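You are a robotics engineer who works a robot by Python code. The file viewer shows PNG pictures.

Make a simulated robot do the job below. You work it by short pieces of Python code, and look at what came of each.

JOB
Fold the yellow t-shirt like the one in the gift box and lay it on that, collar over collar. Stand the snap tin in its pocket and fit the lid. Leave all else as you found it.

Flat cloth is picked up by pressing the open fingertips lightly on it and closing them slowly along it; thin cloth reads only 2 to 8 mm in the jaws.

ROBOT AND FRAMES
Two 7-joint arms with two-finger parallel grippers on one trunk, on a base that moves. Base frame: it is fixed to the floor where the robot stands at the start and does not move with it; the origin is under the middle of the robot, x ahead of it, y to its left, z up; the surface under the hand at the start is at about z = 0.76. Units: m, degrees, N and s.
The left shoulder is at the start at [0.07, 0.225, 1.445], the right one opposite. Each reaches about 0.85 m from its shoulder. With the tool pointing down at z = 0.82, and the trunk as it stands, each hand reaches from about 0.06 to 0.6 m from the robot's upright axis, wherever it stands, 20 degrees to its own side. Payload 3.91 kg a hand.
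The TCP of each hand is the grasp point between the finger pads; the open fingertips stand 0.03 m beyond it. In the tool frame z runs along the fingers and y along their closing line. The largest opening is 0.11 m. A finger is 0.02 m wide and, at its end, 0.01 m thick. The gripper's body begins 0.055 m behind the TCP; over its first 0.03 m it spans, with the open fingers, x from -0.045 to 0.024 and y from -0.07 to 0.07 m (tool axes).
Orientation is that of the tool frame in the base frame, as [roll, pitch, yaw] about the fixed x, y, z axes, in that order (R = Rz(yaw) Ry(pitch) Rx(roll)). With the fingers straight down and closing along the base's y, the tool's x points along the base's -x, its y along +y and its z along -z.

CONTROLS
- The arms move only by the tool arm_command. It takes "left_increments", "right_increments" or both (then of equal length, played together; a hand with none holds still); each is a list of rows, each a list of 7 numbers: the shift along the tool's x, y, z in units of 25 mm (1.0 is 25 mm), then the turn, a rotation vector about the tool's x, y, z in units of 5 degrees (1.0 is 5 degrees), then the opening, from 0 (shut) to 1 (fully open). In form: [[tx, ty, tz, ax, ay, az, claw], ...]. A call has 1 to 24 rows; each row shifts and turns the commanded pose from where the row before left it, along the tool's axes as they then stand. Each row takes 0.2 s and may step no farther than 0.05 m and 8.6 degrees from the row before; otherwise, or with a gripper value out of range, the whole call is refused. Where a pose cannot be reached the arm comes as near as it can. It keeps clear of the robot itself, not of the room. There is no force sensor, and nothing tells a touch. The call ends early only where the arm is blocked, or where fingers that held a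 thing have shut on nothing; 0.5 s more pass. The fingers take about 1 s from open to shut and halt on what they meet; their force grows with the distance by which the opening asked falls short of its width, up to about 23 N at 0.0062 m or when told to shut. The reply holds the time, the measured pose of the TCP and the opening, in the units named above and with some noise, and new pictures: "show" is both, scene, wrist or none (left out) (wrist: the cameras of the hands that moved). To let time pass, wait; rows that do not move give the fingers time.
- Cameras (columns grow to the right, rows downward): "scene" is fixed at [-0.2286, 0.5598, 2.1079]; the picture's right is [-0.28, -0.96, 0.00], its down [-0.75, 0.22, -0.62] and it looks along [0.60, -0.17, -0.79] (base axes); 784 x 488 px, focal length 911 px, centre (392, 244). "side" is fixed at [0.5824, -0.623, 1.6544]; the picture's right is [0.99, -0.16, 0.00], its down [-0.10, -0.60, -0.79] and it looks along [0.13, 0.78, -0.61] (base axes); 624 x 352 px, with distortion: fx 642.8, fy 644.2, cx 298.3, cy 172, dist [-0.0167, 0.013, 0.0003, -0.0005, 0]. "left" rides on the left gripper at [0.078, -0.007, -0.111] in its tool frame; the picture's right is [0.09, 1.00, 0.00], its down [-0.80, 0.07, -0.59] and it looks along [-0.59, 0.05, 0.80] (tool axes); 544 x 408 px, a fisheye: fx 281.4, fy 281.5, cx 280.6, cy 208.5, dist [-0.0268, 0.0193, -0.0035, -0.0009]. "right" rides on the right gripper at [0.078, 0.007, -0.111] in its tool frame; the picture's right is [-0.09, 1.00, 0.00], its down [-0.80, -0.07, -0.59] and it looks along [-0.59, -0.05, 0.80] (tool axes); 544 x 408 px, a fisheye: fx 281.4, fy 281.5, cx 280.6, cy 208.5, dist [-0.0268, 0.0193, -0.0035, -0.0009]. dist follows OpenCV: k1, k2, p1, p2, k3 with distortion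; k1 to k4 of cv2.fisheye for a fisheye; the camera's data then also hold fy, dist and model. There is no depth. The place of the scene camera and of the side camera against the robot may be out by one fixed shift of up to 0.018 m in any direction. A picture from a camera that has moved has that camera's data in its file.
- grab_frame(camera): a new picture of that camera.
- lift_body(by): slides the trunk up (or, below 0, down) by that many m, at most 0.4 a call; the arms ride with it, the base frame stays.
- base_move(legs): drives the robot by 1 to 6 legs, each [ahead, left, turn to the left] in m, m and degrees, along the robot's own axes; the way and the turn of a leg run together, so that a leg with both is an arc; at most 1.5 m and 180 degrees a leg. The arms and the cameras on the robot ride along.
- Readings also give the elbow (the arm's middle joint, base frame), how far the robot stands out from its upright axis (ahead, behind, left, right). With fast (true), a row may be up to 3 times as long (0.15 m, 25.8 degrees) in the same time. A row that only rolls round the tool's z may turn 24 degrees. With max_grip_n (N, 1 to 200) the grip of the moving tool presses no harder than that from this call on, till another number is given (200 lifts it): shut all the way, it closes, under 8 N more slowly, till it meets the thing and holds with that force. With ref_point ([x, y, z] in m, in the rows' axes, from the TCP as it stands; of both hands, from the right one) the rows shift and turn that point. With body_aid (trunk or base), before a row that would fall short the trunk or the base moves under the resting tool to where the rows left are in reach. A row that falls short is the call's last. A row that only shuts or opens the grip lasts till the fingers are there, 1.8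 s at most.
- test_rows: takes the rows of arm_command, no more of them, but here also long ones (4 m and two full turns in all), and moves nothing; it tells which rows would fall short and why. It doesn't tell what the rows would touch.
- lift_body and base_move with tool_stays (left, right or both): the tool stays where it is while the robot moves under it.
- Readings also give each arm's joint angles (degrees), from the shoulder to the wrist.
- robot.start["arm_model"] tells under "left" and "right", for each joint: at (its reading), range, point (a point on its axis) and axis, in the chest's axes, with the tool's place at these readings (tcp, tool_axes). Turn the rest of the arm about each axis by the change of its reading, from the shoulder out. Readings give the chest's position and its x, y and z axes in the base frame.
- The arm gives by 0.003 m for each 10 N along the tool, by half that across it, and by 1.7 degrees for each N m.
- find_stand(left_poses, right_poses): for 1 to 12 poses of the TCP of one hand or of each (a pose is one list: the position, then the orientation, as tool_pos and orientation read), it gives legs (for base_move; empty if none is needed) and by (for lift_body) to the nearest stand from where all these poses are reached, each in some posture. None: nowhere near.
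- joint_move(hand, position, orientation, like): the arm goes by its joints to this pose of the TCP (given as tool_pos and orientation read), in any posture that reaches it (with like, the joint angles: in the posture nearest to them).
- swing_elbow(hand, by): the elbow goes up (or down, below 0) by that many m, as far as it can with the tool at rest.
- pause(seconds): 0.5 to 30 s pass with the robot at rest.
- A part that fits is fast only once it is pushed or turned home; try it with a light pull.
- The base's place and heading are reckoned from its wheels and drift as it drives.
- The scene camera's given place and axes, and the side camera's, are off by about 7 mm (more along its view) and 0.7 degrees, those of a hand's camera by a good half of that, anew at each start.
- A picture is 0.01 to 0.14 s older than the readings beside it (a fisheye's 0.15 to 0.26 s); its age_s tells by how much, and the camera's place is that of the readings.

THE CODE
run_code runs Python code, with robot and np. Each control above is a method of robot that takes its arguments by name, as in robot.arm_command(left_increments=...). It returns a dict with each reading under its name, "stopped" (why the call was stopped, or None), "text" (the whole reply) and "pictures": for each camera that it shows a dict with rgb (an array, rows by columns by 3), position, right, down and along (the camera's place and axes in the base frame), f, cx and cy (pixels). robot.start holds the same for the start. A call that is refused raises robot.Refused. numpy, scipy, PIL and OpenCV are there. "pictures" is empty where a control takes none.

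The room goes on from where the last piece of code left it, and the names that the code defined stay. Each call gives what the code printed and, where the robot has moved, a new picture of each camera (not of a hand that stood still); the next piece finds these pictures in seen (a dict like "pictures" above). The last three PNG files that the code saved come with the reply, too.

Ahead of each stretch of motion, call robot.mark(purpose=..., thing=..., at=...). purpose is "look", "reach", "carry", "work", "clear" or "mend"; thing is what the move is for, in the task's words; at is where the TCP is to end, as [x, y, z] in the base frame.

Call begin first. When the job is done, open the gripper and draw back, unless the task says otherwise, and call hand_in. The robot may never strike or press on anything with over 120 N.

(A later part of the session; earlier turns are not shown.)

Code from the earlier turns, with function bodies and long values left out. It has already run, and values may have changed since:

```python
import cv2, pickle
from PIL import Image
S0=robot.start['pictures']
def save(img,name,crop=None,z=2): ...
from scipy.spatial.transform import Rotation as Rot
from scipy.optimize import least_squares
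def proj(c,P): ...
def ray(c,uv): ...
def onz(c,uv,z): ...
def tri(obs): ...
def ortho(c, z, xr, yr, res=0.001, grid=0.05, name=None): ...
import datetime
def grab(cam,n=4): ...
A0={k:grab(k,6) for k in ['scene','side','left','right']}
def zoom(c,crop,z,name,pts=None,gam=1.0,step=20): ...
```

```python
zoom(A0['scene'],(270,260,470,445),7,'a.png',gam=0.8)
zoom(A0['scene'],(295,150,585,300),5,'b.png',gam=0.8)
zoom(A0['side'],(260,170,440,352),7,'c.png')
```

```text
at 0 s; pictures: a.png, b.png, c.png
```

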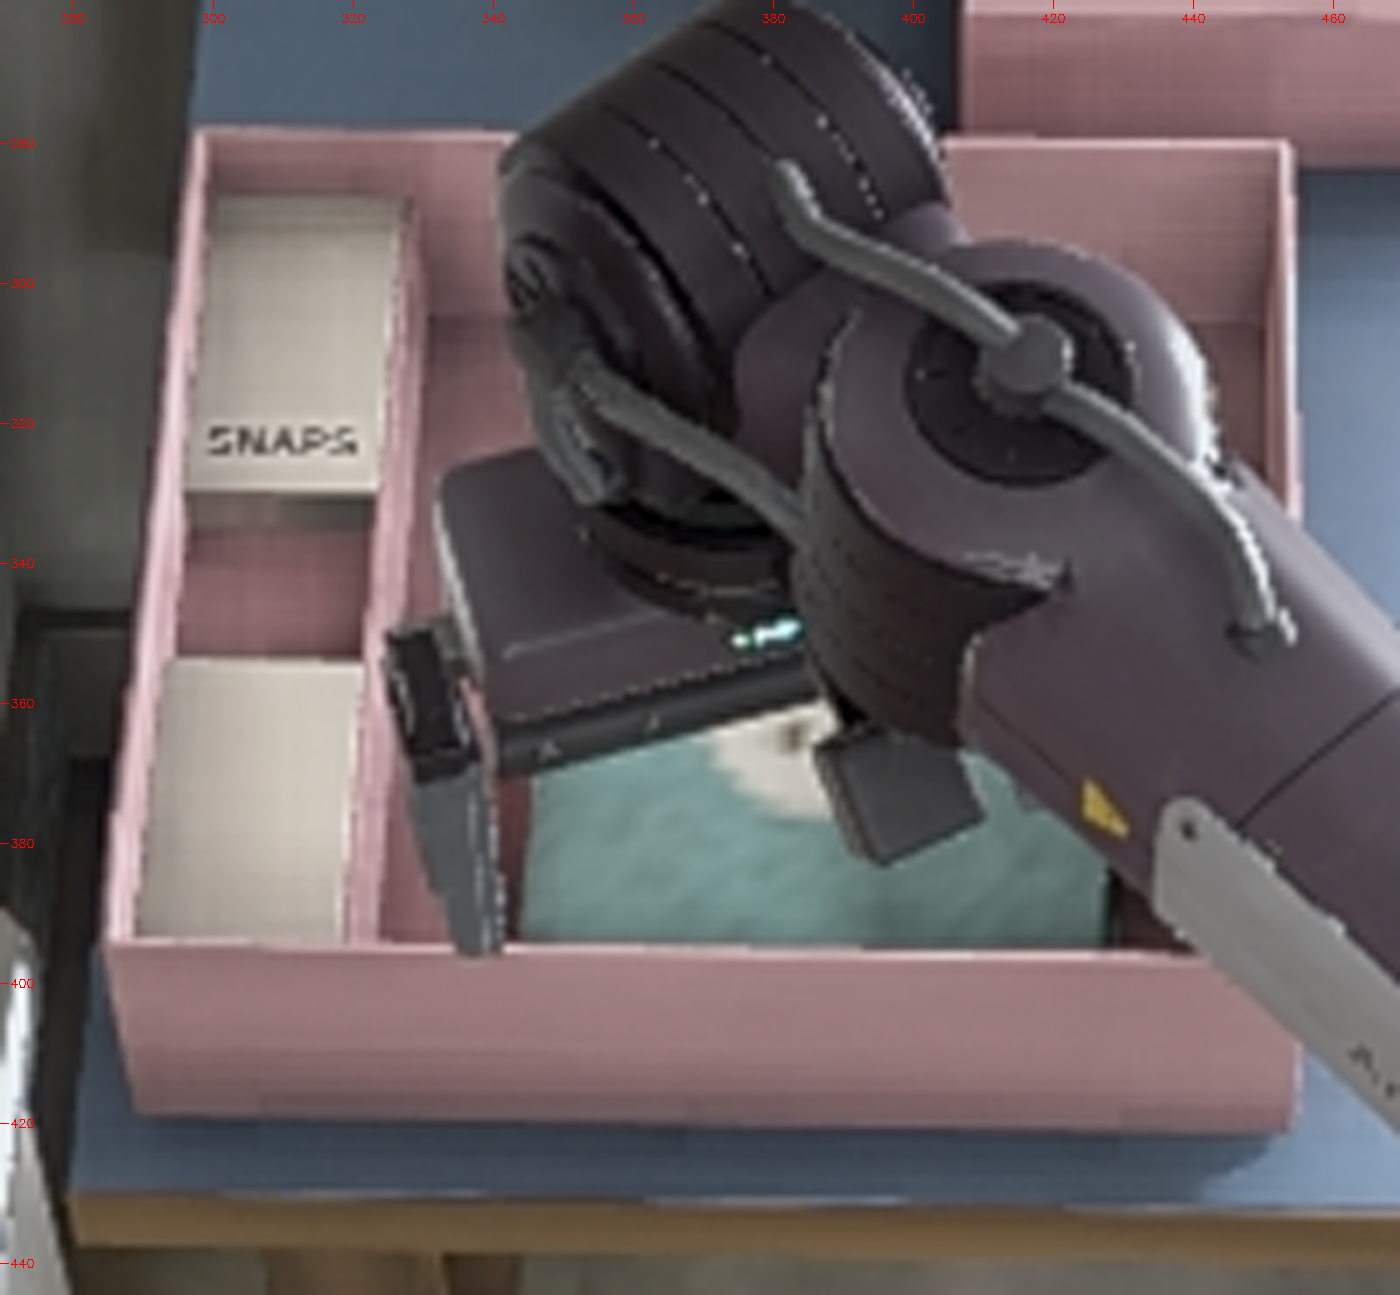

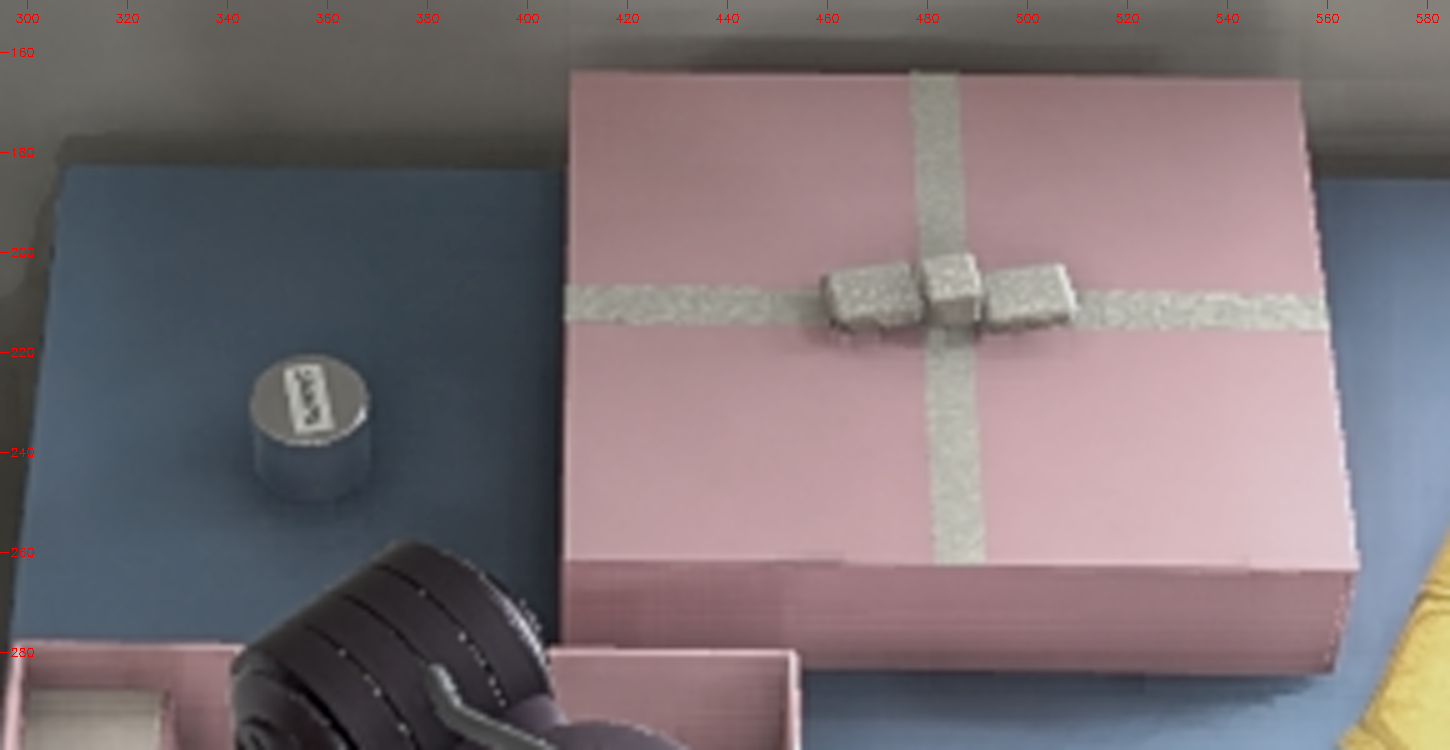

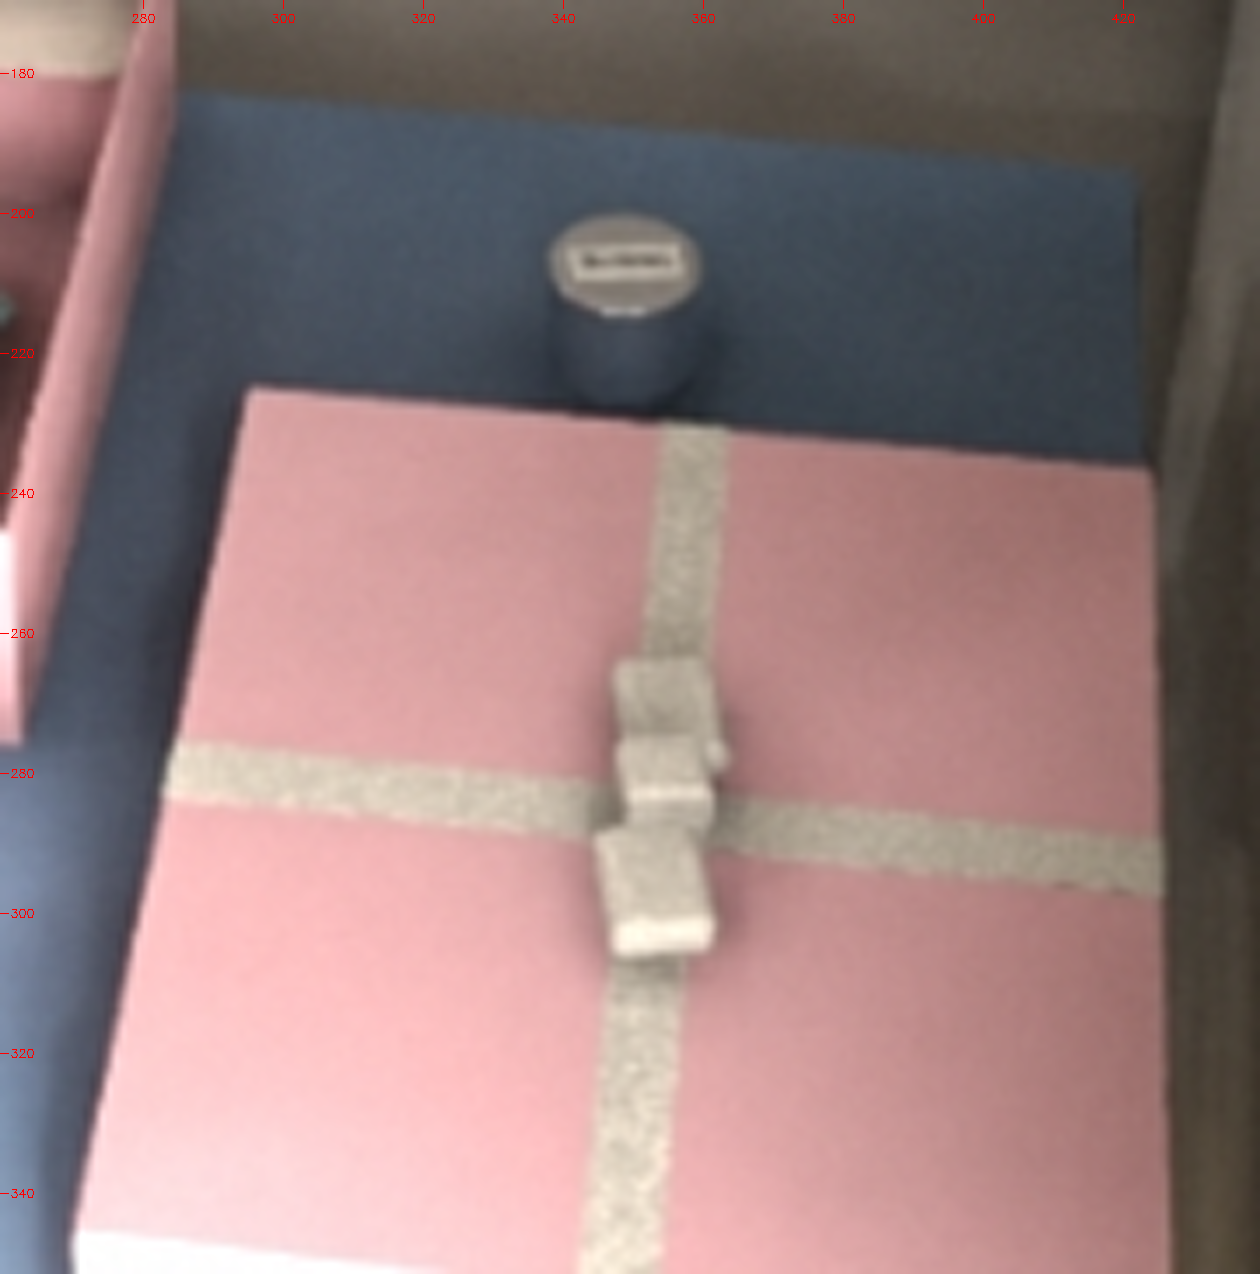

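```python
zoom(A0['scene'],(540,170,784,420),5,'a.png',gam=0.9)
zoom(A0['left'],(0,20,170,330),4.5,'b.png',gam=0.8)
zoom(A0['right'],(400,110,544,310),7,'c.png',gam=0.7)
```

```text
at 0 s; pictures: a.png, b.png, c.png
```

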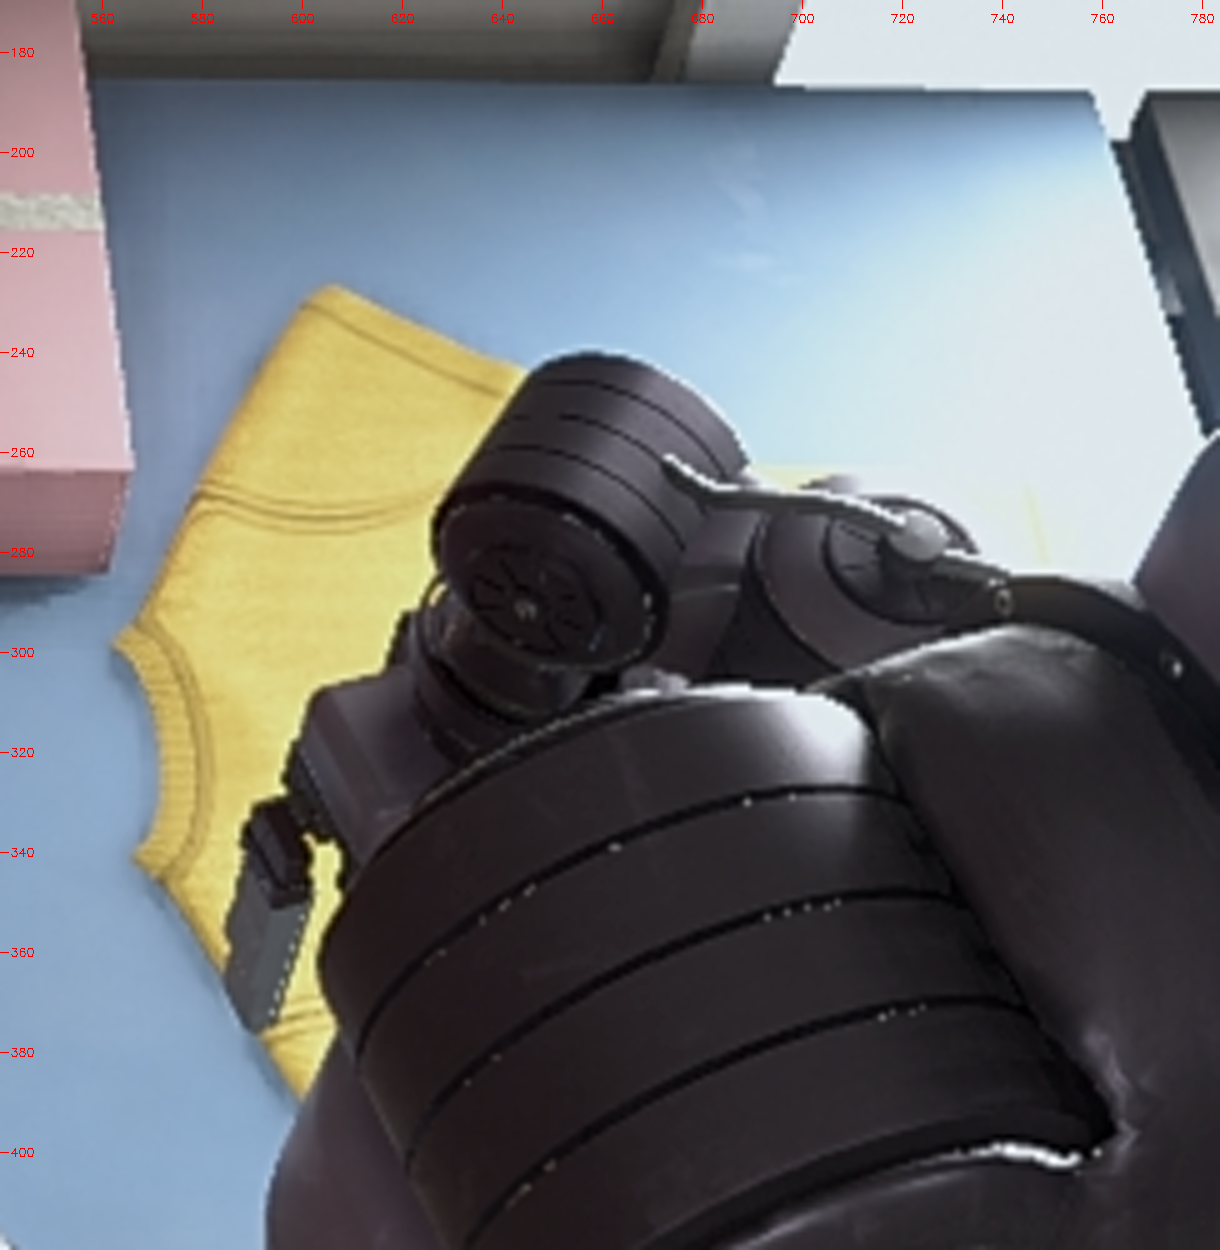

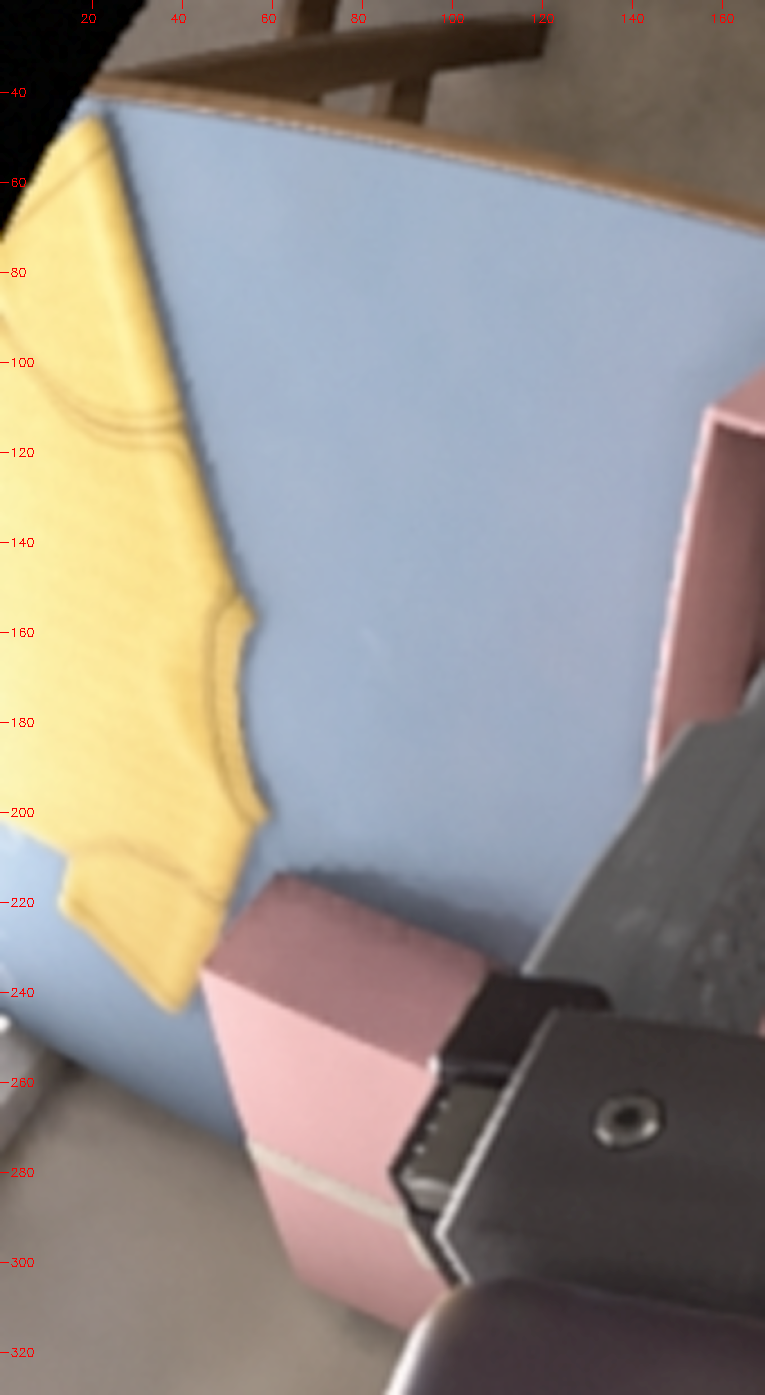

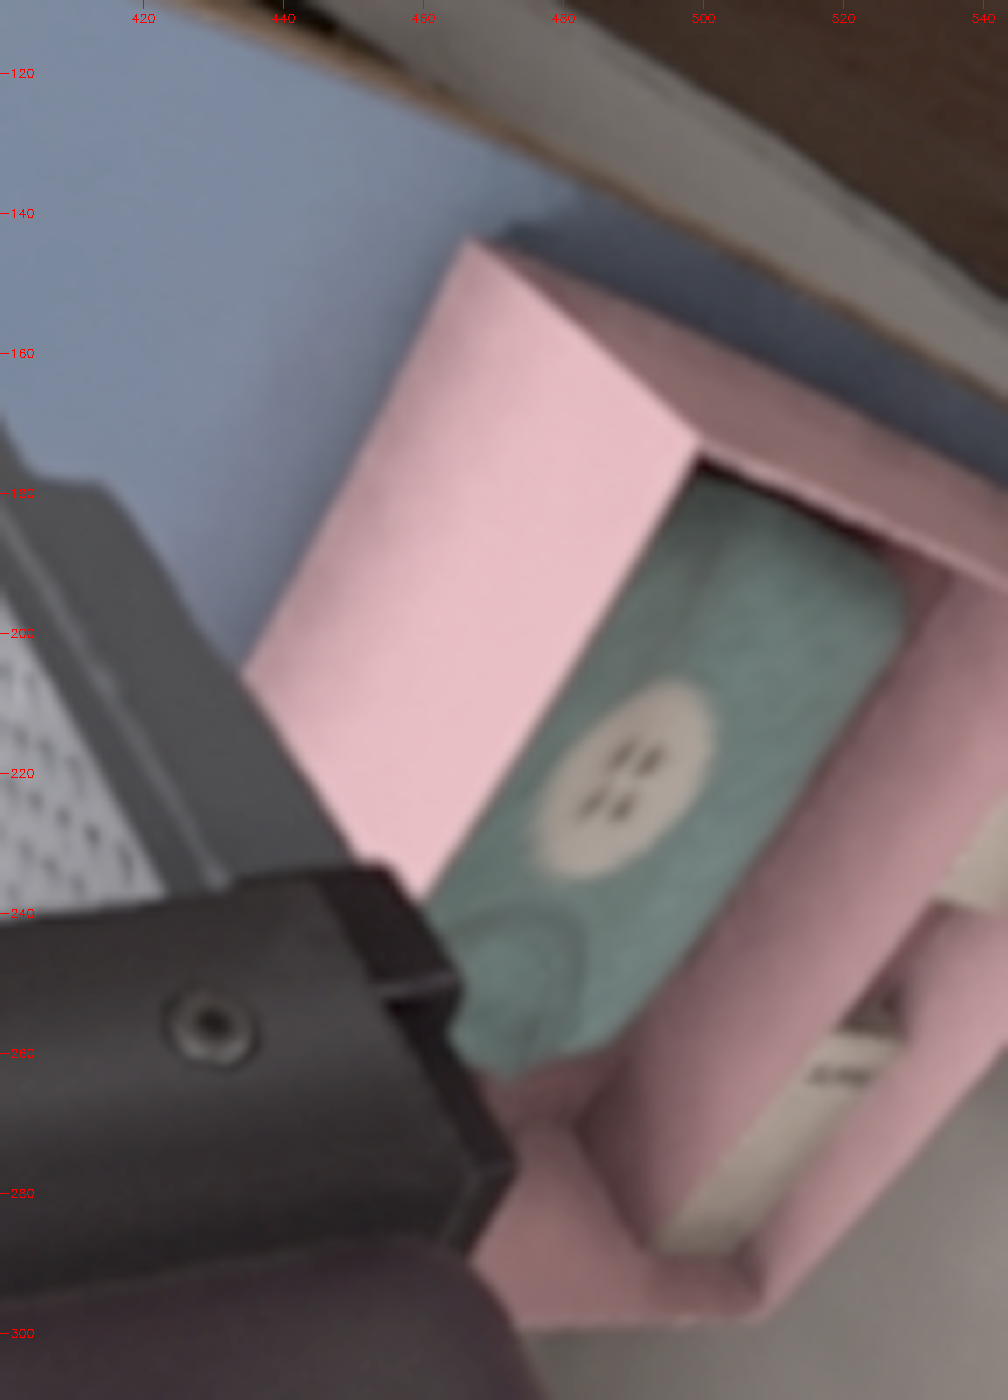

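```python
def adj(c,d):
    c=dict(c);R=Rot.from_rotvec(np.radians(d[3:6])).as_matrix()
    c['position']=c['position']+d[:3]
    for k in('right','down','along'):c[k]=R@c[k]
    return c
def Rm(o): return Rot.from_euler('xyz',o,degrees=True).as_matrix()
def adjhand(c,d,Rt):
    return adj(c,np.r_[Rt@d[:3],Rt@d[3:6]])
def cuboid(p,zt,su,sv,top):
    cx,cy,yaw,Lu,Lv,H=p;a=np.radians(yaw);u=np.array([np.cos(a),np.sin(a)]);v=np.array([-np.sin(a),np.cos(a)])
    q=np.array([cx,cy])+su*Lu/2*u+sv*Lv/2*v;return np.array([q[0],q[1],zt+(H if top else 0)])
OBS=[('scene',('box',1,1,1),(297.4,277.8)),('scene',('box',1,-1,1),(454.4,279.5)),('scene',('box',-1,1,1),(284.4,394.1)),('scene',('box',-1,1,0),(289.1,418.9)),('scene',('box',-1,-1,0),(454.4,421.2)),
('scene',('tab',-1,1,0),(279.2,429.8)),('scene',('lid',1,1,1),(408.5,163.7)),('scene',('lid',1,-1,1),(554.3,165.5)),('scene',('lid',-1,1,1),(407.1,261.5)),('scene',('lid',-1,-1,1),(566.5,263.7)),('scene',('lid',-1,-1,0),(561.3,284.3)),
('scene',('tab',1,1,0),(307.5,182.7)),('scene','tin',(356.5,229.5)),('scene','knot',(484.1,204.3)),('scene',('tab',1,-1,0),(757.7,187.9)),('scene','colF',(561.7,298.1)),('scene','colN',(565.7,341.1)),('scene','slF',(605.5,226.1)),
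('scene','pkNR',(321.5,353.8)),('scene','pkNL',(293.4,353.8)),('scene','pkFR',(323.5,329.8)),('scene','pkFL',(296.2,329.8)),
('side',('box',-1,1,1),(179.1,148.8)),('side',('box',1,1,1),(284.3,157.3)),('side',('box',-1,-1,1),(136.9,233.5)),('side',('box',1,-1,1),(261.5,245.4)),('side',('box',-1,-1,0),(143.5,264.1)),('side',('box',1,-1,0),(262.8,275.8)),
('side','btn',(208.6,221.6)),('side','gcolL',(261.6,213.3)),('side',('lid',-1,1,1),(294.8,224.8)),('side',('lid',1,1,1),(424.2,236.4)),('side',('lid',-1,-1,1),(270.2,345.5)),('side',('tab',1,1,0),(421.6,194.1)),('side','tin',(348.9,207.2)),('side','knot',(354.1,278.4)),
('side','pkNL',(220.0,162.0)),('side','pkFL',(241.0,164.2)),('side','pkFR',(237.0,177.2)),('side','pkNR',(215.2,175.0)),
('left',('box',-1,-1,1),(156.7,109.9)),('left',('box',-1,-1,0),(183.1,91.9)),('left',('box',-1,1,0),(378.1,166.9)),('left',('tab',-1,1,0),(394.1,158.7)),('left','btn',(241.3,194.7)),('left','gcolL',(248.7,252.7)),
('left','pkNR',(320.9,231.3)),('left','pkNL',(350.5,240.1)),
('left','colN',(56.6,157.3)),('left','colF',(59.7,201.3)),('left','slF',(38.8,244.8)),('left','slN',(21.1,45.1)),('left',('lid',-1,-1,0),(61.5,213.7)),('left',('lid',-1,-1,1),(44.2,234.6)),('left',('lid',1,-1,1),(65.9,303.9)),
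('right',('box',-1,-1,0),(466.4,143.4)),('right',('box',-1,-1,1),(499.2,171.9)),('right',('box',1,1,1),(508.8,297.8)),('right','btn',(488.5,220.9)),('right','gcolL',(471.6,264.1)),('right','colN',(300.6,211.6)),('right','slN',(255.2,67.7)),('right',('tab',-1,-1,0),(29.5,57.0)),('right',('tab',1,-1,0),(93,300))]
RT0={h:Rm(robot.start[h+'_orientation']) for h in('left','right')}
names=sorted({o[1] for o in OBS if isinstance(o[1],str)})
cams=['scene','side','left','right']
x0=np.r_[np.zeros(24),0.76,[0.6,0.37,-16.3,0.23,0.28,0.08],[0.78,0.08,-16.3,0.24,0.29,0.07],[0.6,0.05,-16.3,0.55,0.9]]
x0=np.r_[x0,np.concatenate([tri([(A0[c],uv) for c,n,uv in OBS if n==m])[0] for m in names])]
def unpack(x):
    C={c:(adjhand(A0[c],x[6*i:6*i+6],RT0[c]) if c in RT0 else adj(A0[c],x[6*i:6*i+6])) for i,c in enumerate(cams)}
    M={'box':x[25:31],'lid':x[31:37],'tab':np.r_[x[37:42],0]}
    return C,x[24],M,{n:x[42+3*i:45+3*i] for i,n in enumerate(names)}
def res(x):
    C,zt,M,P=unpack(x);r=[]
    for c,n,uv in OBS:
        p=P[n] if isinstance(n,str) else cuboid(M[n[0]],zt,*n[1:])
        r+=list((proj(C[c],p)-uv)/(1.0 if isinstance(n,str) else 0.6))
    for i,c in enumerate(cams):
        r+=list(x[6*i:6*i+3]/(0.0025 if c in RT0 else 0.012))+list(x[6*i+3:6*i+6]/(0.3 if c in RT0 else 0.5))
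    r.append((zt-0.76)/0.005)
    return np.array(r)
sol=least_squares(res,x0,loss='soft_l1',x_scale='jac');C,zt,M,P=unpack(sol.x)
np.set_printoptions(precision=4,suppress=True,linewidth=150)
cov=np.linalg.inv(sol.jac.T@sol.jac);sd=np.sqrt(np.diag(cov))
print(sol.x[:24].reshape(4,6));print('zt',zt,sd[24]);print(M,sd[25:42]);print(P)
r=res(sol.x)
for i,o in enumerate(OBS):
    if np.abs(r[2*i:2*i+2]).max()>1.3:print(o,r[2*i:2*i+2])
```

```text
[[-0.0039 -0.0001  0.0008  0.1812 -0.8743  0.1896]
 [ 0.0043 -0.0142 -0.0093  0.2535 -0.0211  0.0508]
 [-0.0019 -0.0017  0.0015  0.0468  0.2423 -0.1937]
 [ 0.002   0.0027 -0.0043 -0.0303 -0.0879  0.1167]]
zt 0.7572001015674609 0.003533121992725095
{'box': array([  0.5851,   0.3705, -17.0931,   0.2326,   0.2732,   0.0791]), 'lid': array([  0.8034,   0.0971, -17.11  ,   0.2429,   0.2846,   0.063 ]), 'tab': array([  0.6293,   0.041 , -17.1451,   0.5527,   0.905 ,   0.    ])} [0.0034 0.003  0.2303 0.0019 0.0021 0.001  0.0046 0.0035 0.2574 0.0022 0.0023 0.0012 0.0037 0.0036 0.2127 0.0044 0.0068]
{'btn': array([0.5643, 0.3537, 0.7769]), 'colF': array([0.6141, 0.0103, 0.762 ]), 'colN': array([0.5269, 0.0378, 0.76  ]), 'gcolL': array([0.6742, 0.3652, 0.774 ]), 'knot': array([0.8031, 0.0977, 0.8396]), 'pkFL': array([0.6451, 0.4902, 0.8125]), 'pkFR': array([0.6323, 0.4455, 0.8124]), 'pkNL': array([0.6001, 0.5043, 0.8124]), 'pkNR': array([0.5869, 0.4599, 0.8131]), 'slF': array([ 0.7525, -0.139 ,  0.7573]), 'slN': array([0.3331, 0.0012, 0.7609]), 'tin': array([0.8493, 0.3329, 0.7932])}
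('side', ('lid', -1, 1, 1), (294.8, 224.8)) [ 1.3625 -0.2555]
('left', ('box', -1, -1, 0), (183.1, 91.9)) [-1.4613 -0.1397]
('left', ('lid', -1, -1, 0), (61.5, 213.7)) [ 0.084  -1.3656]
at 0 s; pictures: none, as the robot has not moved
```

```python
CAL={c:sol.x[6*i:6*i+6].copy() for i,c in enumerate(cams)}
ZT=0.757; TH=-17.1
RZ=Rot.from_euler('z',TH,degrees=True).as_matrix()
def W(p): return np.asarray(p,float)@RZ.T     # table -> base
def T(p): return np.asarray(p,float)@RZ       # base -> table
def orthoT(c,z,ur,vr,res=0.0005,grid=0.02,name=None,gam=1.0,pts=None,alpha=0.25):
    us=np.arange(ur[1],ur[0],-res);vs=np.arange(vr[1],vr[0],-res)
    U,V=np.meshgrid(us,vs,indexing='ij');Pw=W(np.stack([U,V,np.full_like(U,z)],-1))
    uv=proj(c,Pw).astype(np.float32)
    im=cv2.remap(c['rgb'],uv[...,0],uv[...,1],cv2.INTER_CUBIC).copy()
    if gam!=1: im=(255*(im/255.)**gam).astype(np.uint8)
    if grid:
        ov=im.copy();tx=[]
        for x in np.arange(np.ceil(ur[0]/grid)*grid,ur[1],grid):
            r=int(round((ur[1]-x)/res));cv2.line(ov,(0,r),(im.shape[1],r),(255,255,255),1);tx.append(('%.2f'%x,(2,r+4)))
        for y in np.arange(np.ceil(vr[0]/grid)*grid,vr[1],grid):
            q=int(round((vr[1]-y)/res));cv2.line(ov,(q,0),(q,im.shape[0]),(255,255,255),1);tx.append((('%.2f'%y).replace('0.','.'),(q-12,12)))
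        im=cv2.addWeighted(im,1-alpha,ov,alpha,0)
        for t,p in tx: cv2.putText(im,t,p,0,0.38,(255,0,0),1)
    if pts is not None:
        for p in pts: cv2.drawMarker(im,(int((vr[1]-p[1])/res),int((ur[1]-p[0])/res)),(0,255,0),cv2.MARKER_CROSS,12,1)
    if name: Image.fromarray(im).save(name)
    return im
for k in M: print(k,T([M[k][0],M[k][1],0]))
for k in P: print(k,T(P[k]))
orthoT(C['right'],0.761,(0.28,0.82),(-0.28,0.26),name='a.png')
orthoT(C['scene'],0.761,(0.28,0.82),(-0.28,0.26),name='b.png')
ims=[orthoT(C[k],0.775,(0.32,0.58),(0.38,0.68),gam=0.8) for k in ['left','side','right','scene']]
Image.fromarray(np.vstack([np.hstack(ims[:2]),np.hstack(ims[2:])])).save('c.png')
```

```text
box [0.4502 0.5262 0.    ]
lid [0.7393 0.3291 0.    ]
tab [0.5894 0.2242 0.    ]
btn [0.4354 0.504  0.7769]
colF [0.5839 0.1904 0.762 ]
colN [0.4925 0.1911 0.76  ]
gcolL [0.537  0.5473 0.774 ]
knot [0.7389 0.3295 0.8396]
pkFL [0.4724 0.6582 0.8125]
pkFR [0.4734 0.6117 0.8124]
pkNL [0.4253 0.6585 0.8124]
pkNR [0.4257 0.6121 0.8131]
slF [0.7601 0.0884 0.7573]
slN [0.3181 0.0991 0.7609]
tin [0.7139 0.5679 0.7932]
at 0 s; pictures: a.png, b.png, c.png
```

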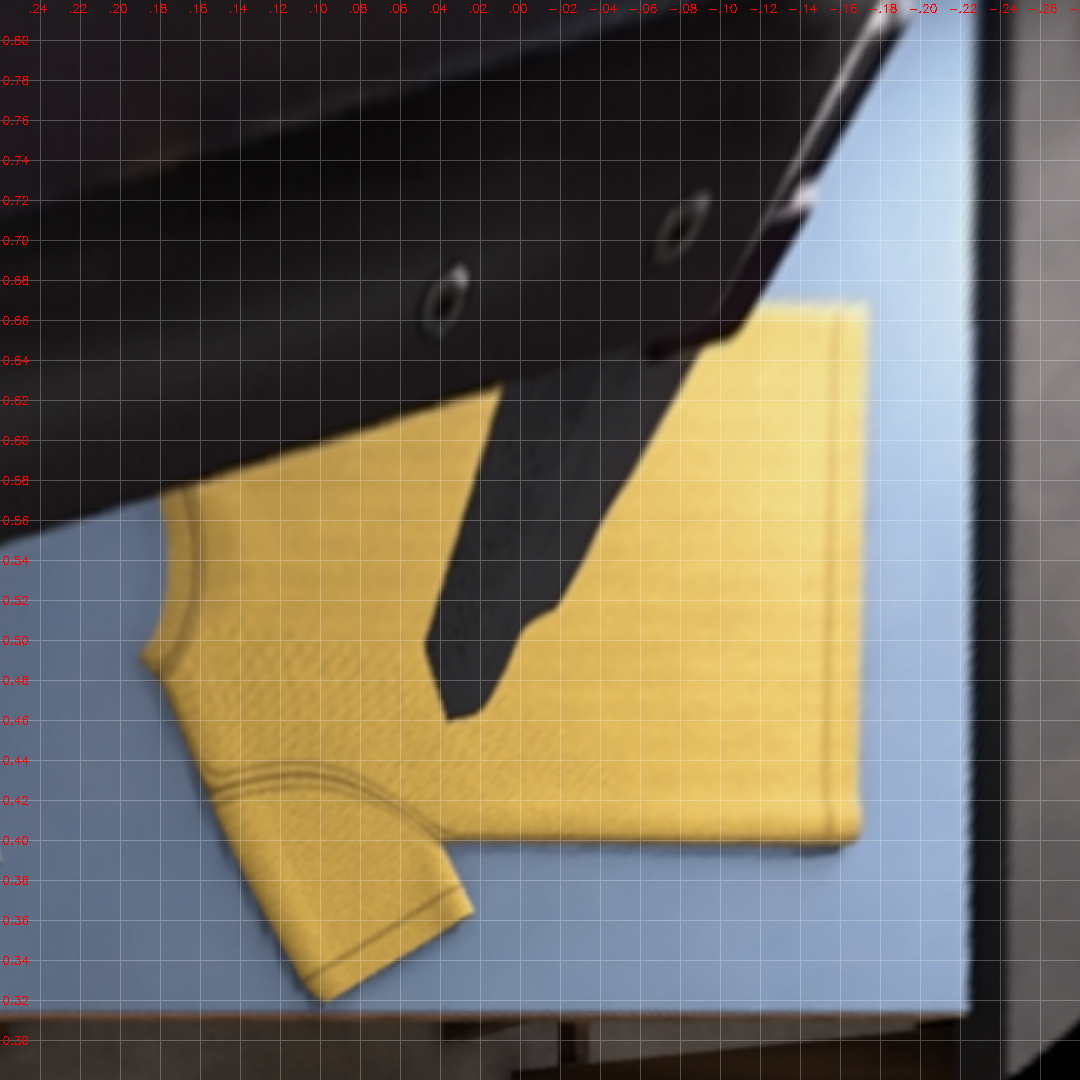

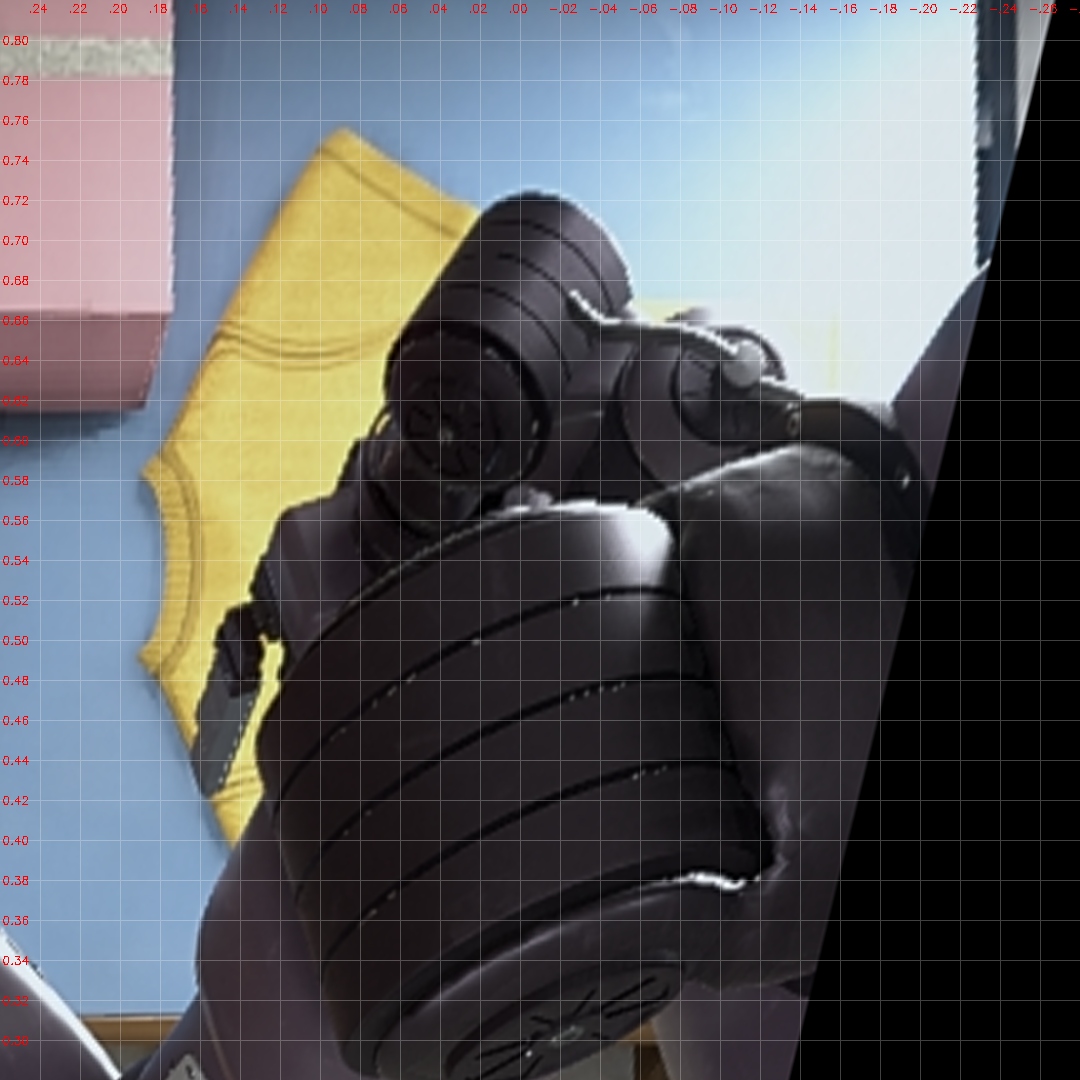

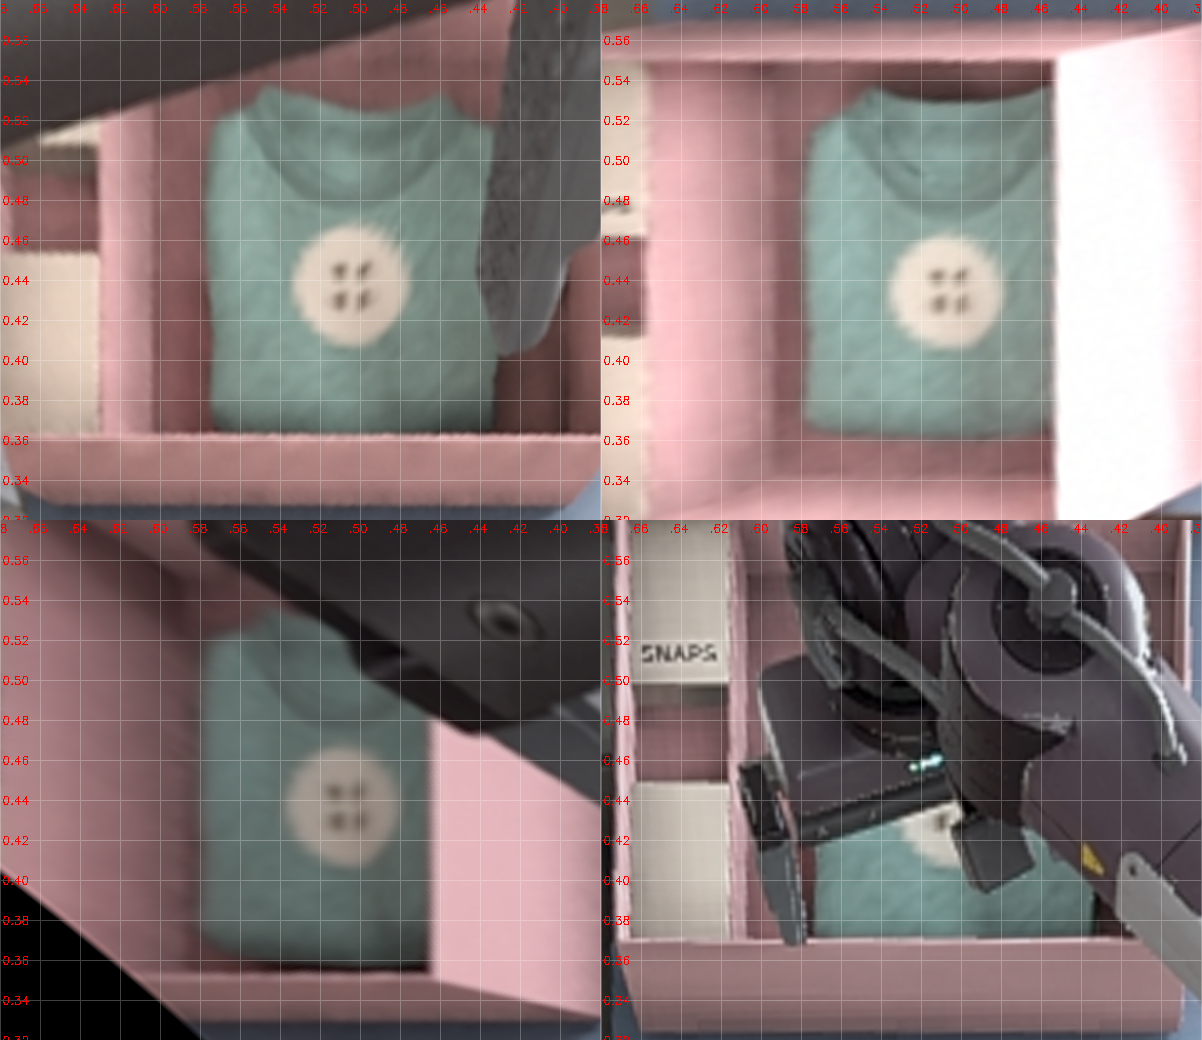

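```python
a=orthoT(C['right'],0.0,(-0.1,0.7),(-0.7,0.9),res=0.00125,grid=0.1,gam=0.55)
b=orthoT(C['left'],0.0,(-0.1,0.7),(-0.7,0.9),res=0.00125,grid=0.1,gam=0.55)
Image.fromarray(np.vstack([a,b])).save('a.png')
zoom(C['scene'],(200,360,784,488),2.6,'b.png',gam=0.6)
a=zoom(C['right'],(0,0,544,120),2.8,None,gam=0.5);b=zoom(C['left'],(0,0,544,120),2.8,None,gam=0.5)
Image.fromarray(np.vstack([a,b])).save('c.png')
```

```text
at 0 s; pictures: a.png, b.png, c.png
```

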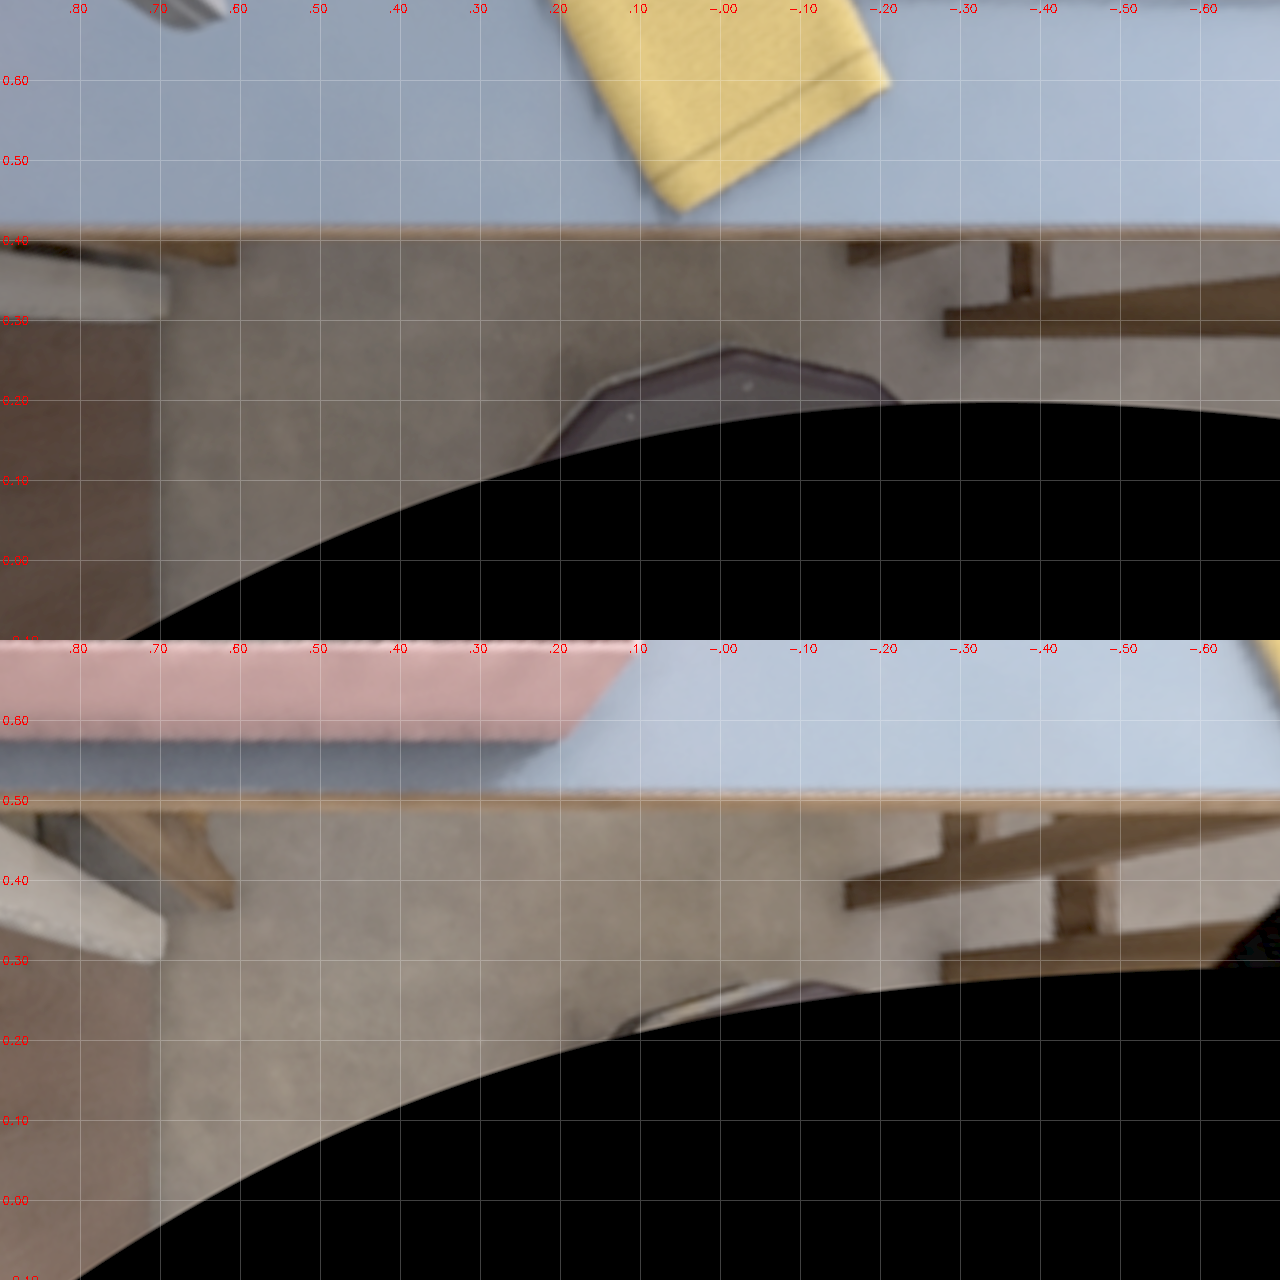

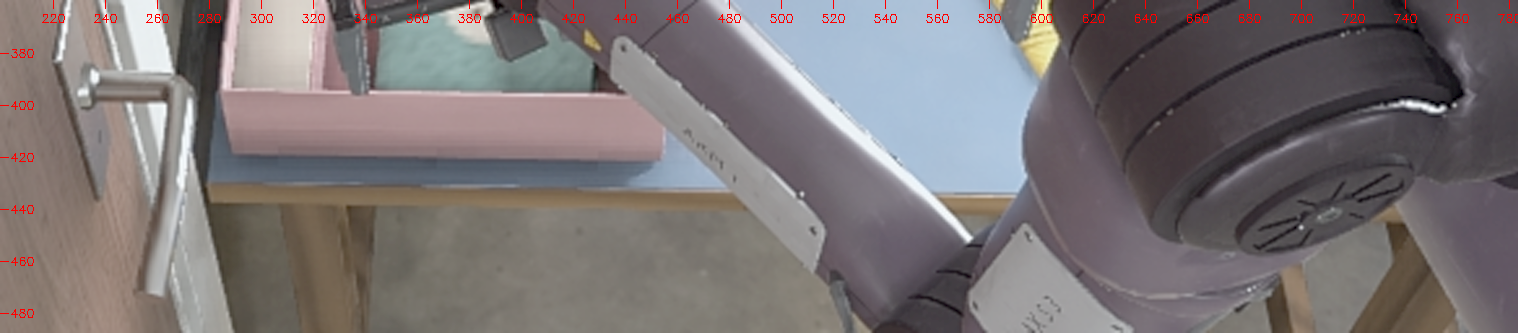

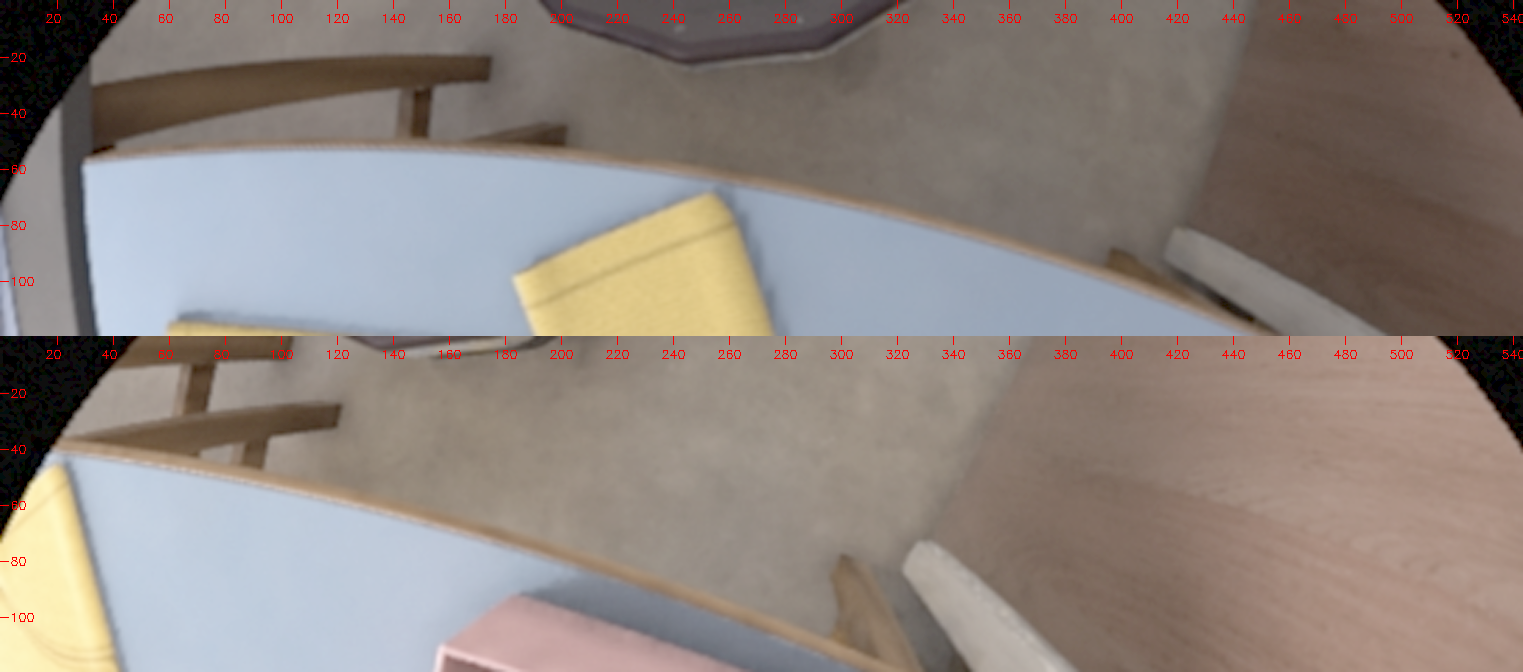

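```python
AM=robot.start['arm_model']
def fk(h,q):
    m=AM[h];R=np.eye(3);t=np.zeros(3);pts=[]
    for i in range(7):
        a=np.array(m['axis'][i]);a=a/np.linalg.norm(a);p=np.array(m['point'][i]);pts.append(R@p+t)
        Ri=Rot.from_rotvec(a*np.radians(q[i]-m['at'][i])).as_matrix()
        t=R@(p-Ri@p)+t;R=R@Ri
    return R@np.array(m['tcp'])+t,R@np.array(m['tool_axes']).T,np.array(pts)
def ik(h,p,R,q0=None,wq=1e-4):
    m=AM[h];lo,hi=np.array(m['range']).T;q0=np.array(m['at']) if q0 is None else np.array(q0)
    def f(q):
        pp,RR,_=fk(h,q);return np.r_[(pp-p),0.2*Rot.from_matrix(RR@R.T).as_rotvec(),wq*np.radians(q-q0)*10]
    s=least_squares(f,np.clip(q0,lo+3,hi-3),bounds=(lo+2,hi-2))
    return s.x,np.linalg.norm(s.fun[:6])
def RT(yaw=0,tu=0,tv=0):
    """tool in table frame; yaw 0: tool x to the robot, closing along v. tu: fingers lean to +u; tv: fingers lean to +v"""
    R0=np.diag([-1.,1,-1])
    return Rot.from_euler('x',tv,degrees=True).as_matrix()@Rot.from_euler('y',-tu,degrees=True).as_matrix()@Rot.from_euler('z',yaw,degrees=True).as_matrix()@R0
print(RT(-90),RT(0,20)[:,2],RT(0,0,20)[:,2])
tests=[('left',(0.355,0.085,0.787),RT(-90)),('left',(0.58,0.085,0.80),RT(-90,-35)),('left',(0.72,0.08,0.787),RT(-90)),('left',(0.49,0.08,0.80),RT(-90,45)),
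('right',(0.43,-0.15,0.787),RT(90)),('right',(0.51,-0.15,0.80),RT(90,-35)),('right',(0.645,-0.15,0.787),RT(90)),('right',(0.56,-0.15,0.80),RT(90,45))]
for st in [(0.08,0.03,1.25),(0.12,0.05,1.28),(0.12,0.15,1.25)]:
    print(st)
    for h,p,R in tests:
        q,e=ik(h,np.array(p)-st,R);print(' ',h,p,np.round(q),round(e,4),np.round(fk(h,q)[2][3]+st,2))
for uv in [(738,420),(775,488)]:
    d=ray(C['scene'],uv);n=np.array([-d[1],d[0]]);n/=np.linalg.norm(n);print(n,n@C['scene']['position'][:2])
```

```text
[[-0.  1.  0.]
 [ 1.  0.  0.]
 [ 0.  0. -1.]] [ 0.342   0.     -0.9397] [ 0.      0.342  -0.9397]
(0.08, 0.03, 1.25)
  left (0.355, 0.085, 0.787) [-20.   8. -29. 116. -25. -96. -36.] 0.0 [0.06 0.29 0.96]
  left (0.58, 0.085, 0.8) [  42.  -15.    3.   34.  -18. -112.  -60.] 0.0 [0.36 0.18 1.05]
  left (0.72, 0.08, 0.787) [ 56. -13. -11.  16.  -5. -73. -68.] 0.0001 [0.4  0.18 1.1 ]
  left (0.49, 0.08, 0.8) [-11.  12. -50. 106.  51. -44. -90.] 0.0 [0.1  0.3  0.96]
  right (0.43, -0.15, 0.787) [-15.  -7.   5. 112. -44. -98. -53.] 0.0 [ 0.09 -0.16  0.96]
  right (0.51, -0.15, 0.8) [  15.   -4.   -3.   74.   -0. -113.  -85.] 0.0525 [ 0.24 -0.18  0.97]
  right (0.645, -0.15, 0.787) [ 31.   2.  -0.  58. -58. -88. -33.] 0.0 [ 0.32 -0.21  1.  ]
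  right (0.56, -0.15, 0.8) [ 18.  50. -65. 108.  12. -52. -25.] 0.0 [ 0.22 -0.42  1.06]
(0.12, 0.05, 1.28)
  left (0.355, 0.085, 0.787) [-18.  16. -40. 114. -20. -90. -27.] 0.0 [0.11 0.34 1.  ]
  left (0.58, 0.085, 0.8) [  33.  -17.    1.   42.  -20. -112.  -56.] 0.0 [0.36 0.19 1.05]
  left (0.72, 0.08, 0.787) [ 43. -12. -16.  32. -11. -76. -60.] 0.0 [0.4  0.21 1.08]
  left (0.49, 0.08, 0.8) [-18.   8. -50. 102.  52. -35. -92.] 0.0 [0.11 0.3  0.99]
  right (0.43, -0.15, 0.787) [-21.  -4.   8. 112. -55. -91. -44.] 0.0 [ 0.1  -0.16  0.99]
  right (0.51, -0.15, 0.8) [   7.   -2.   -2.   80.   -0. -113.  -87.] 0.0403 [ 0.24 -0.17  0.98]
  right (0.645, -0.15, 0.787) [ 29.  11. -10.  58. -76. -75. -10.] 0.0 [ 0.35 -0.23  1.03]
  right (0.56, -0.15, 0.8) [ 10.  53. -66. 108.  22. -47. -31.] 0.0 [ 0.23 -0.4   1.09]
(0.12, 0.15, 1.25)
  left (0.355, 0.085, 0.787) [ -7.   5. -53. 105. -19. -98. -18.] 0.0 [0.16 0.38 0.95]
  left (0.58, 0.085, 0.8) [  31.  -21.  -23.   48.   29. -113.  -88.] 0.033 [0.35 0.26 1.02]
  left (0.72, 0.08, 0.787) [ 54. -21. -21.  16. -18. -70. -44.] 0.0092 [0.42 0.26 1.1 ]
  left (0.49, 0.08, 0.8) [  49.   12. -112.   98.   12.  -86.   10.] 0.0 [0.4  0.42 1.05]
  right (0.43, -0.15, 0.787) [-16. -16.  31. 117. -47. -97. -78.] 0.0 [ 0.12 -0.    0.97]
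  right (0.51, -0.15, 0.8) [   4.    5.    6.   86.   -0. -113.  -98.] 0.0571 [ 0.23 -0.11  0.95]
  right (0.645, -0.15, 0.787) [ 24.   5.  19.  67. -66. -94. -43.] 0.0 [ 0.32 -0.11  0.99]
  right (0.56, -0.15, 0.8) [ -4.  68. -45. 112.   8. -37. -20.] 0.0 [ 0.19 -0.35  1.12]
[0.8061 0.5918] 0.1438227307566838
[0.8683 0.496 ] 0.07570139438348922
at 0 s; pictures: none, as the robot has not moved
```

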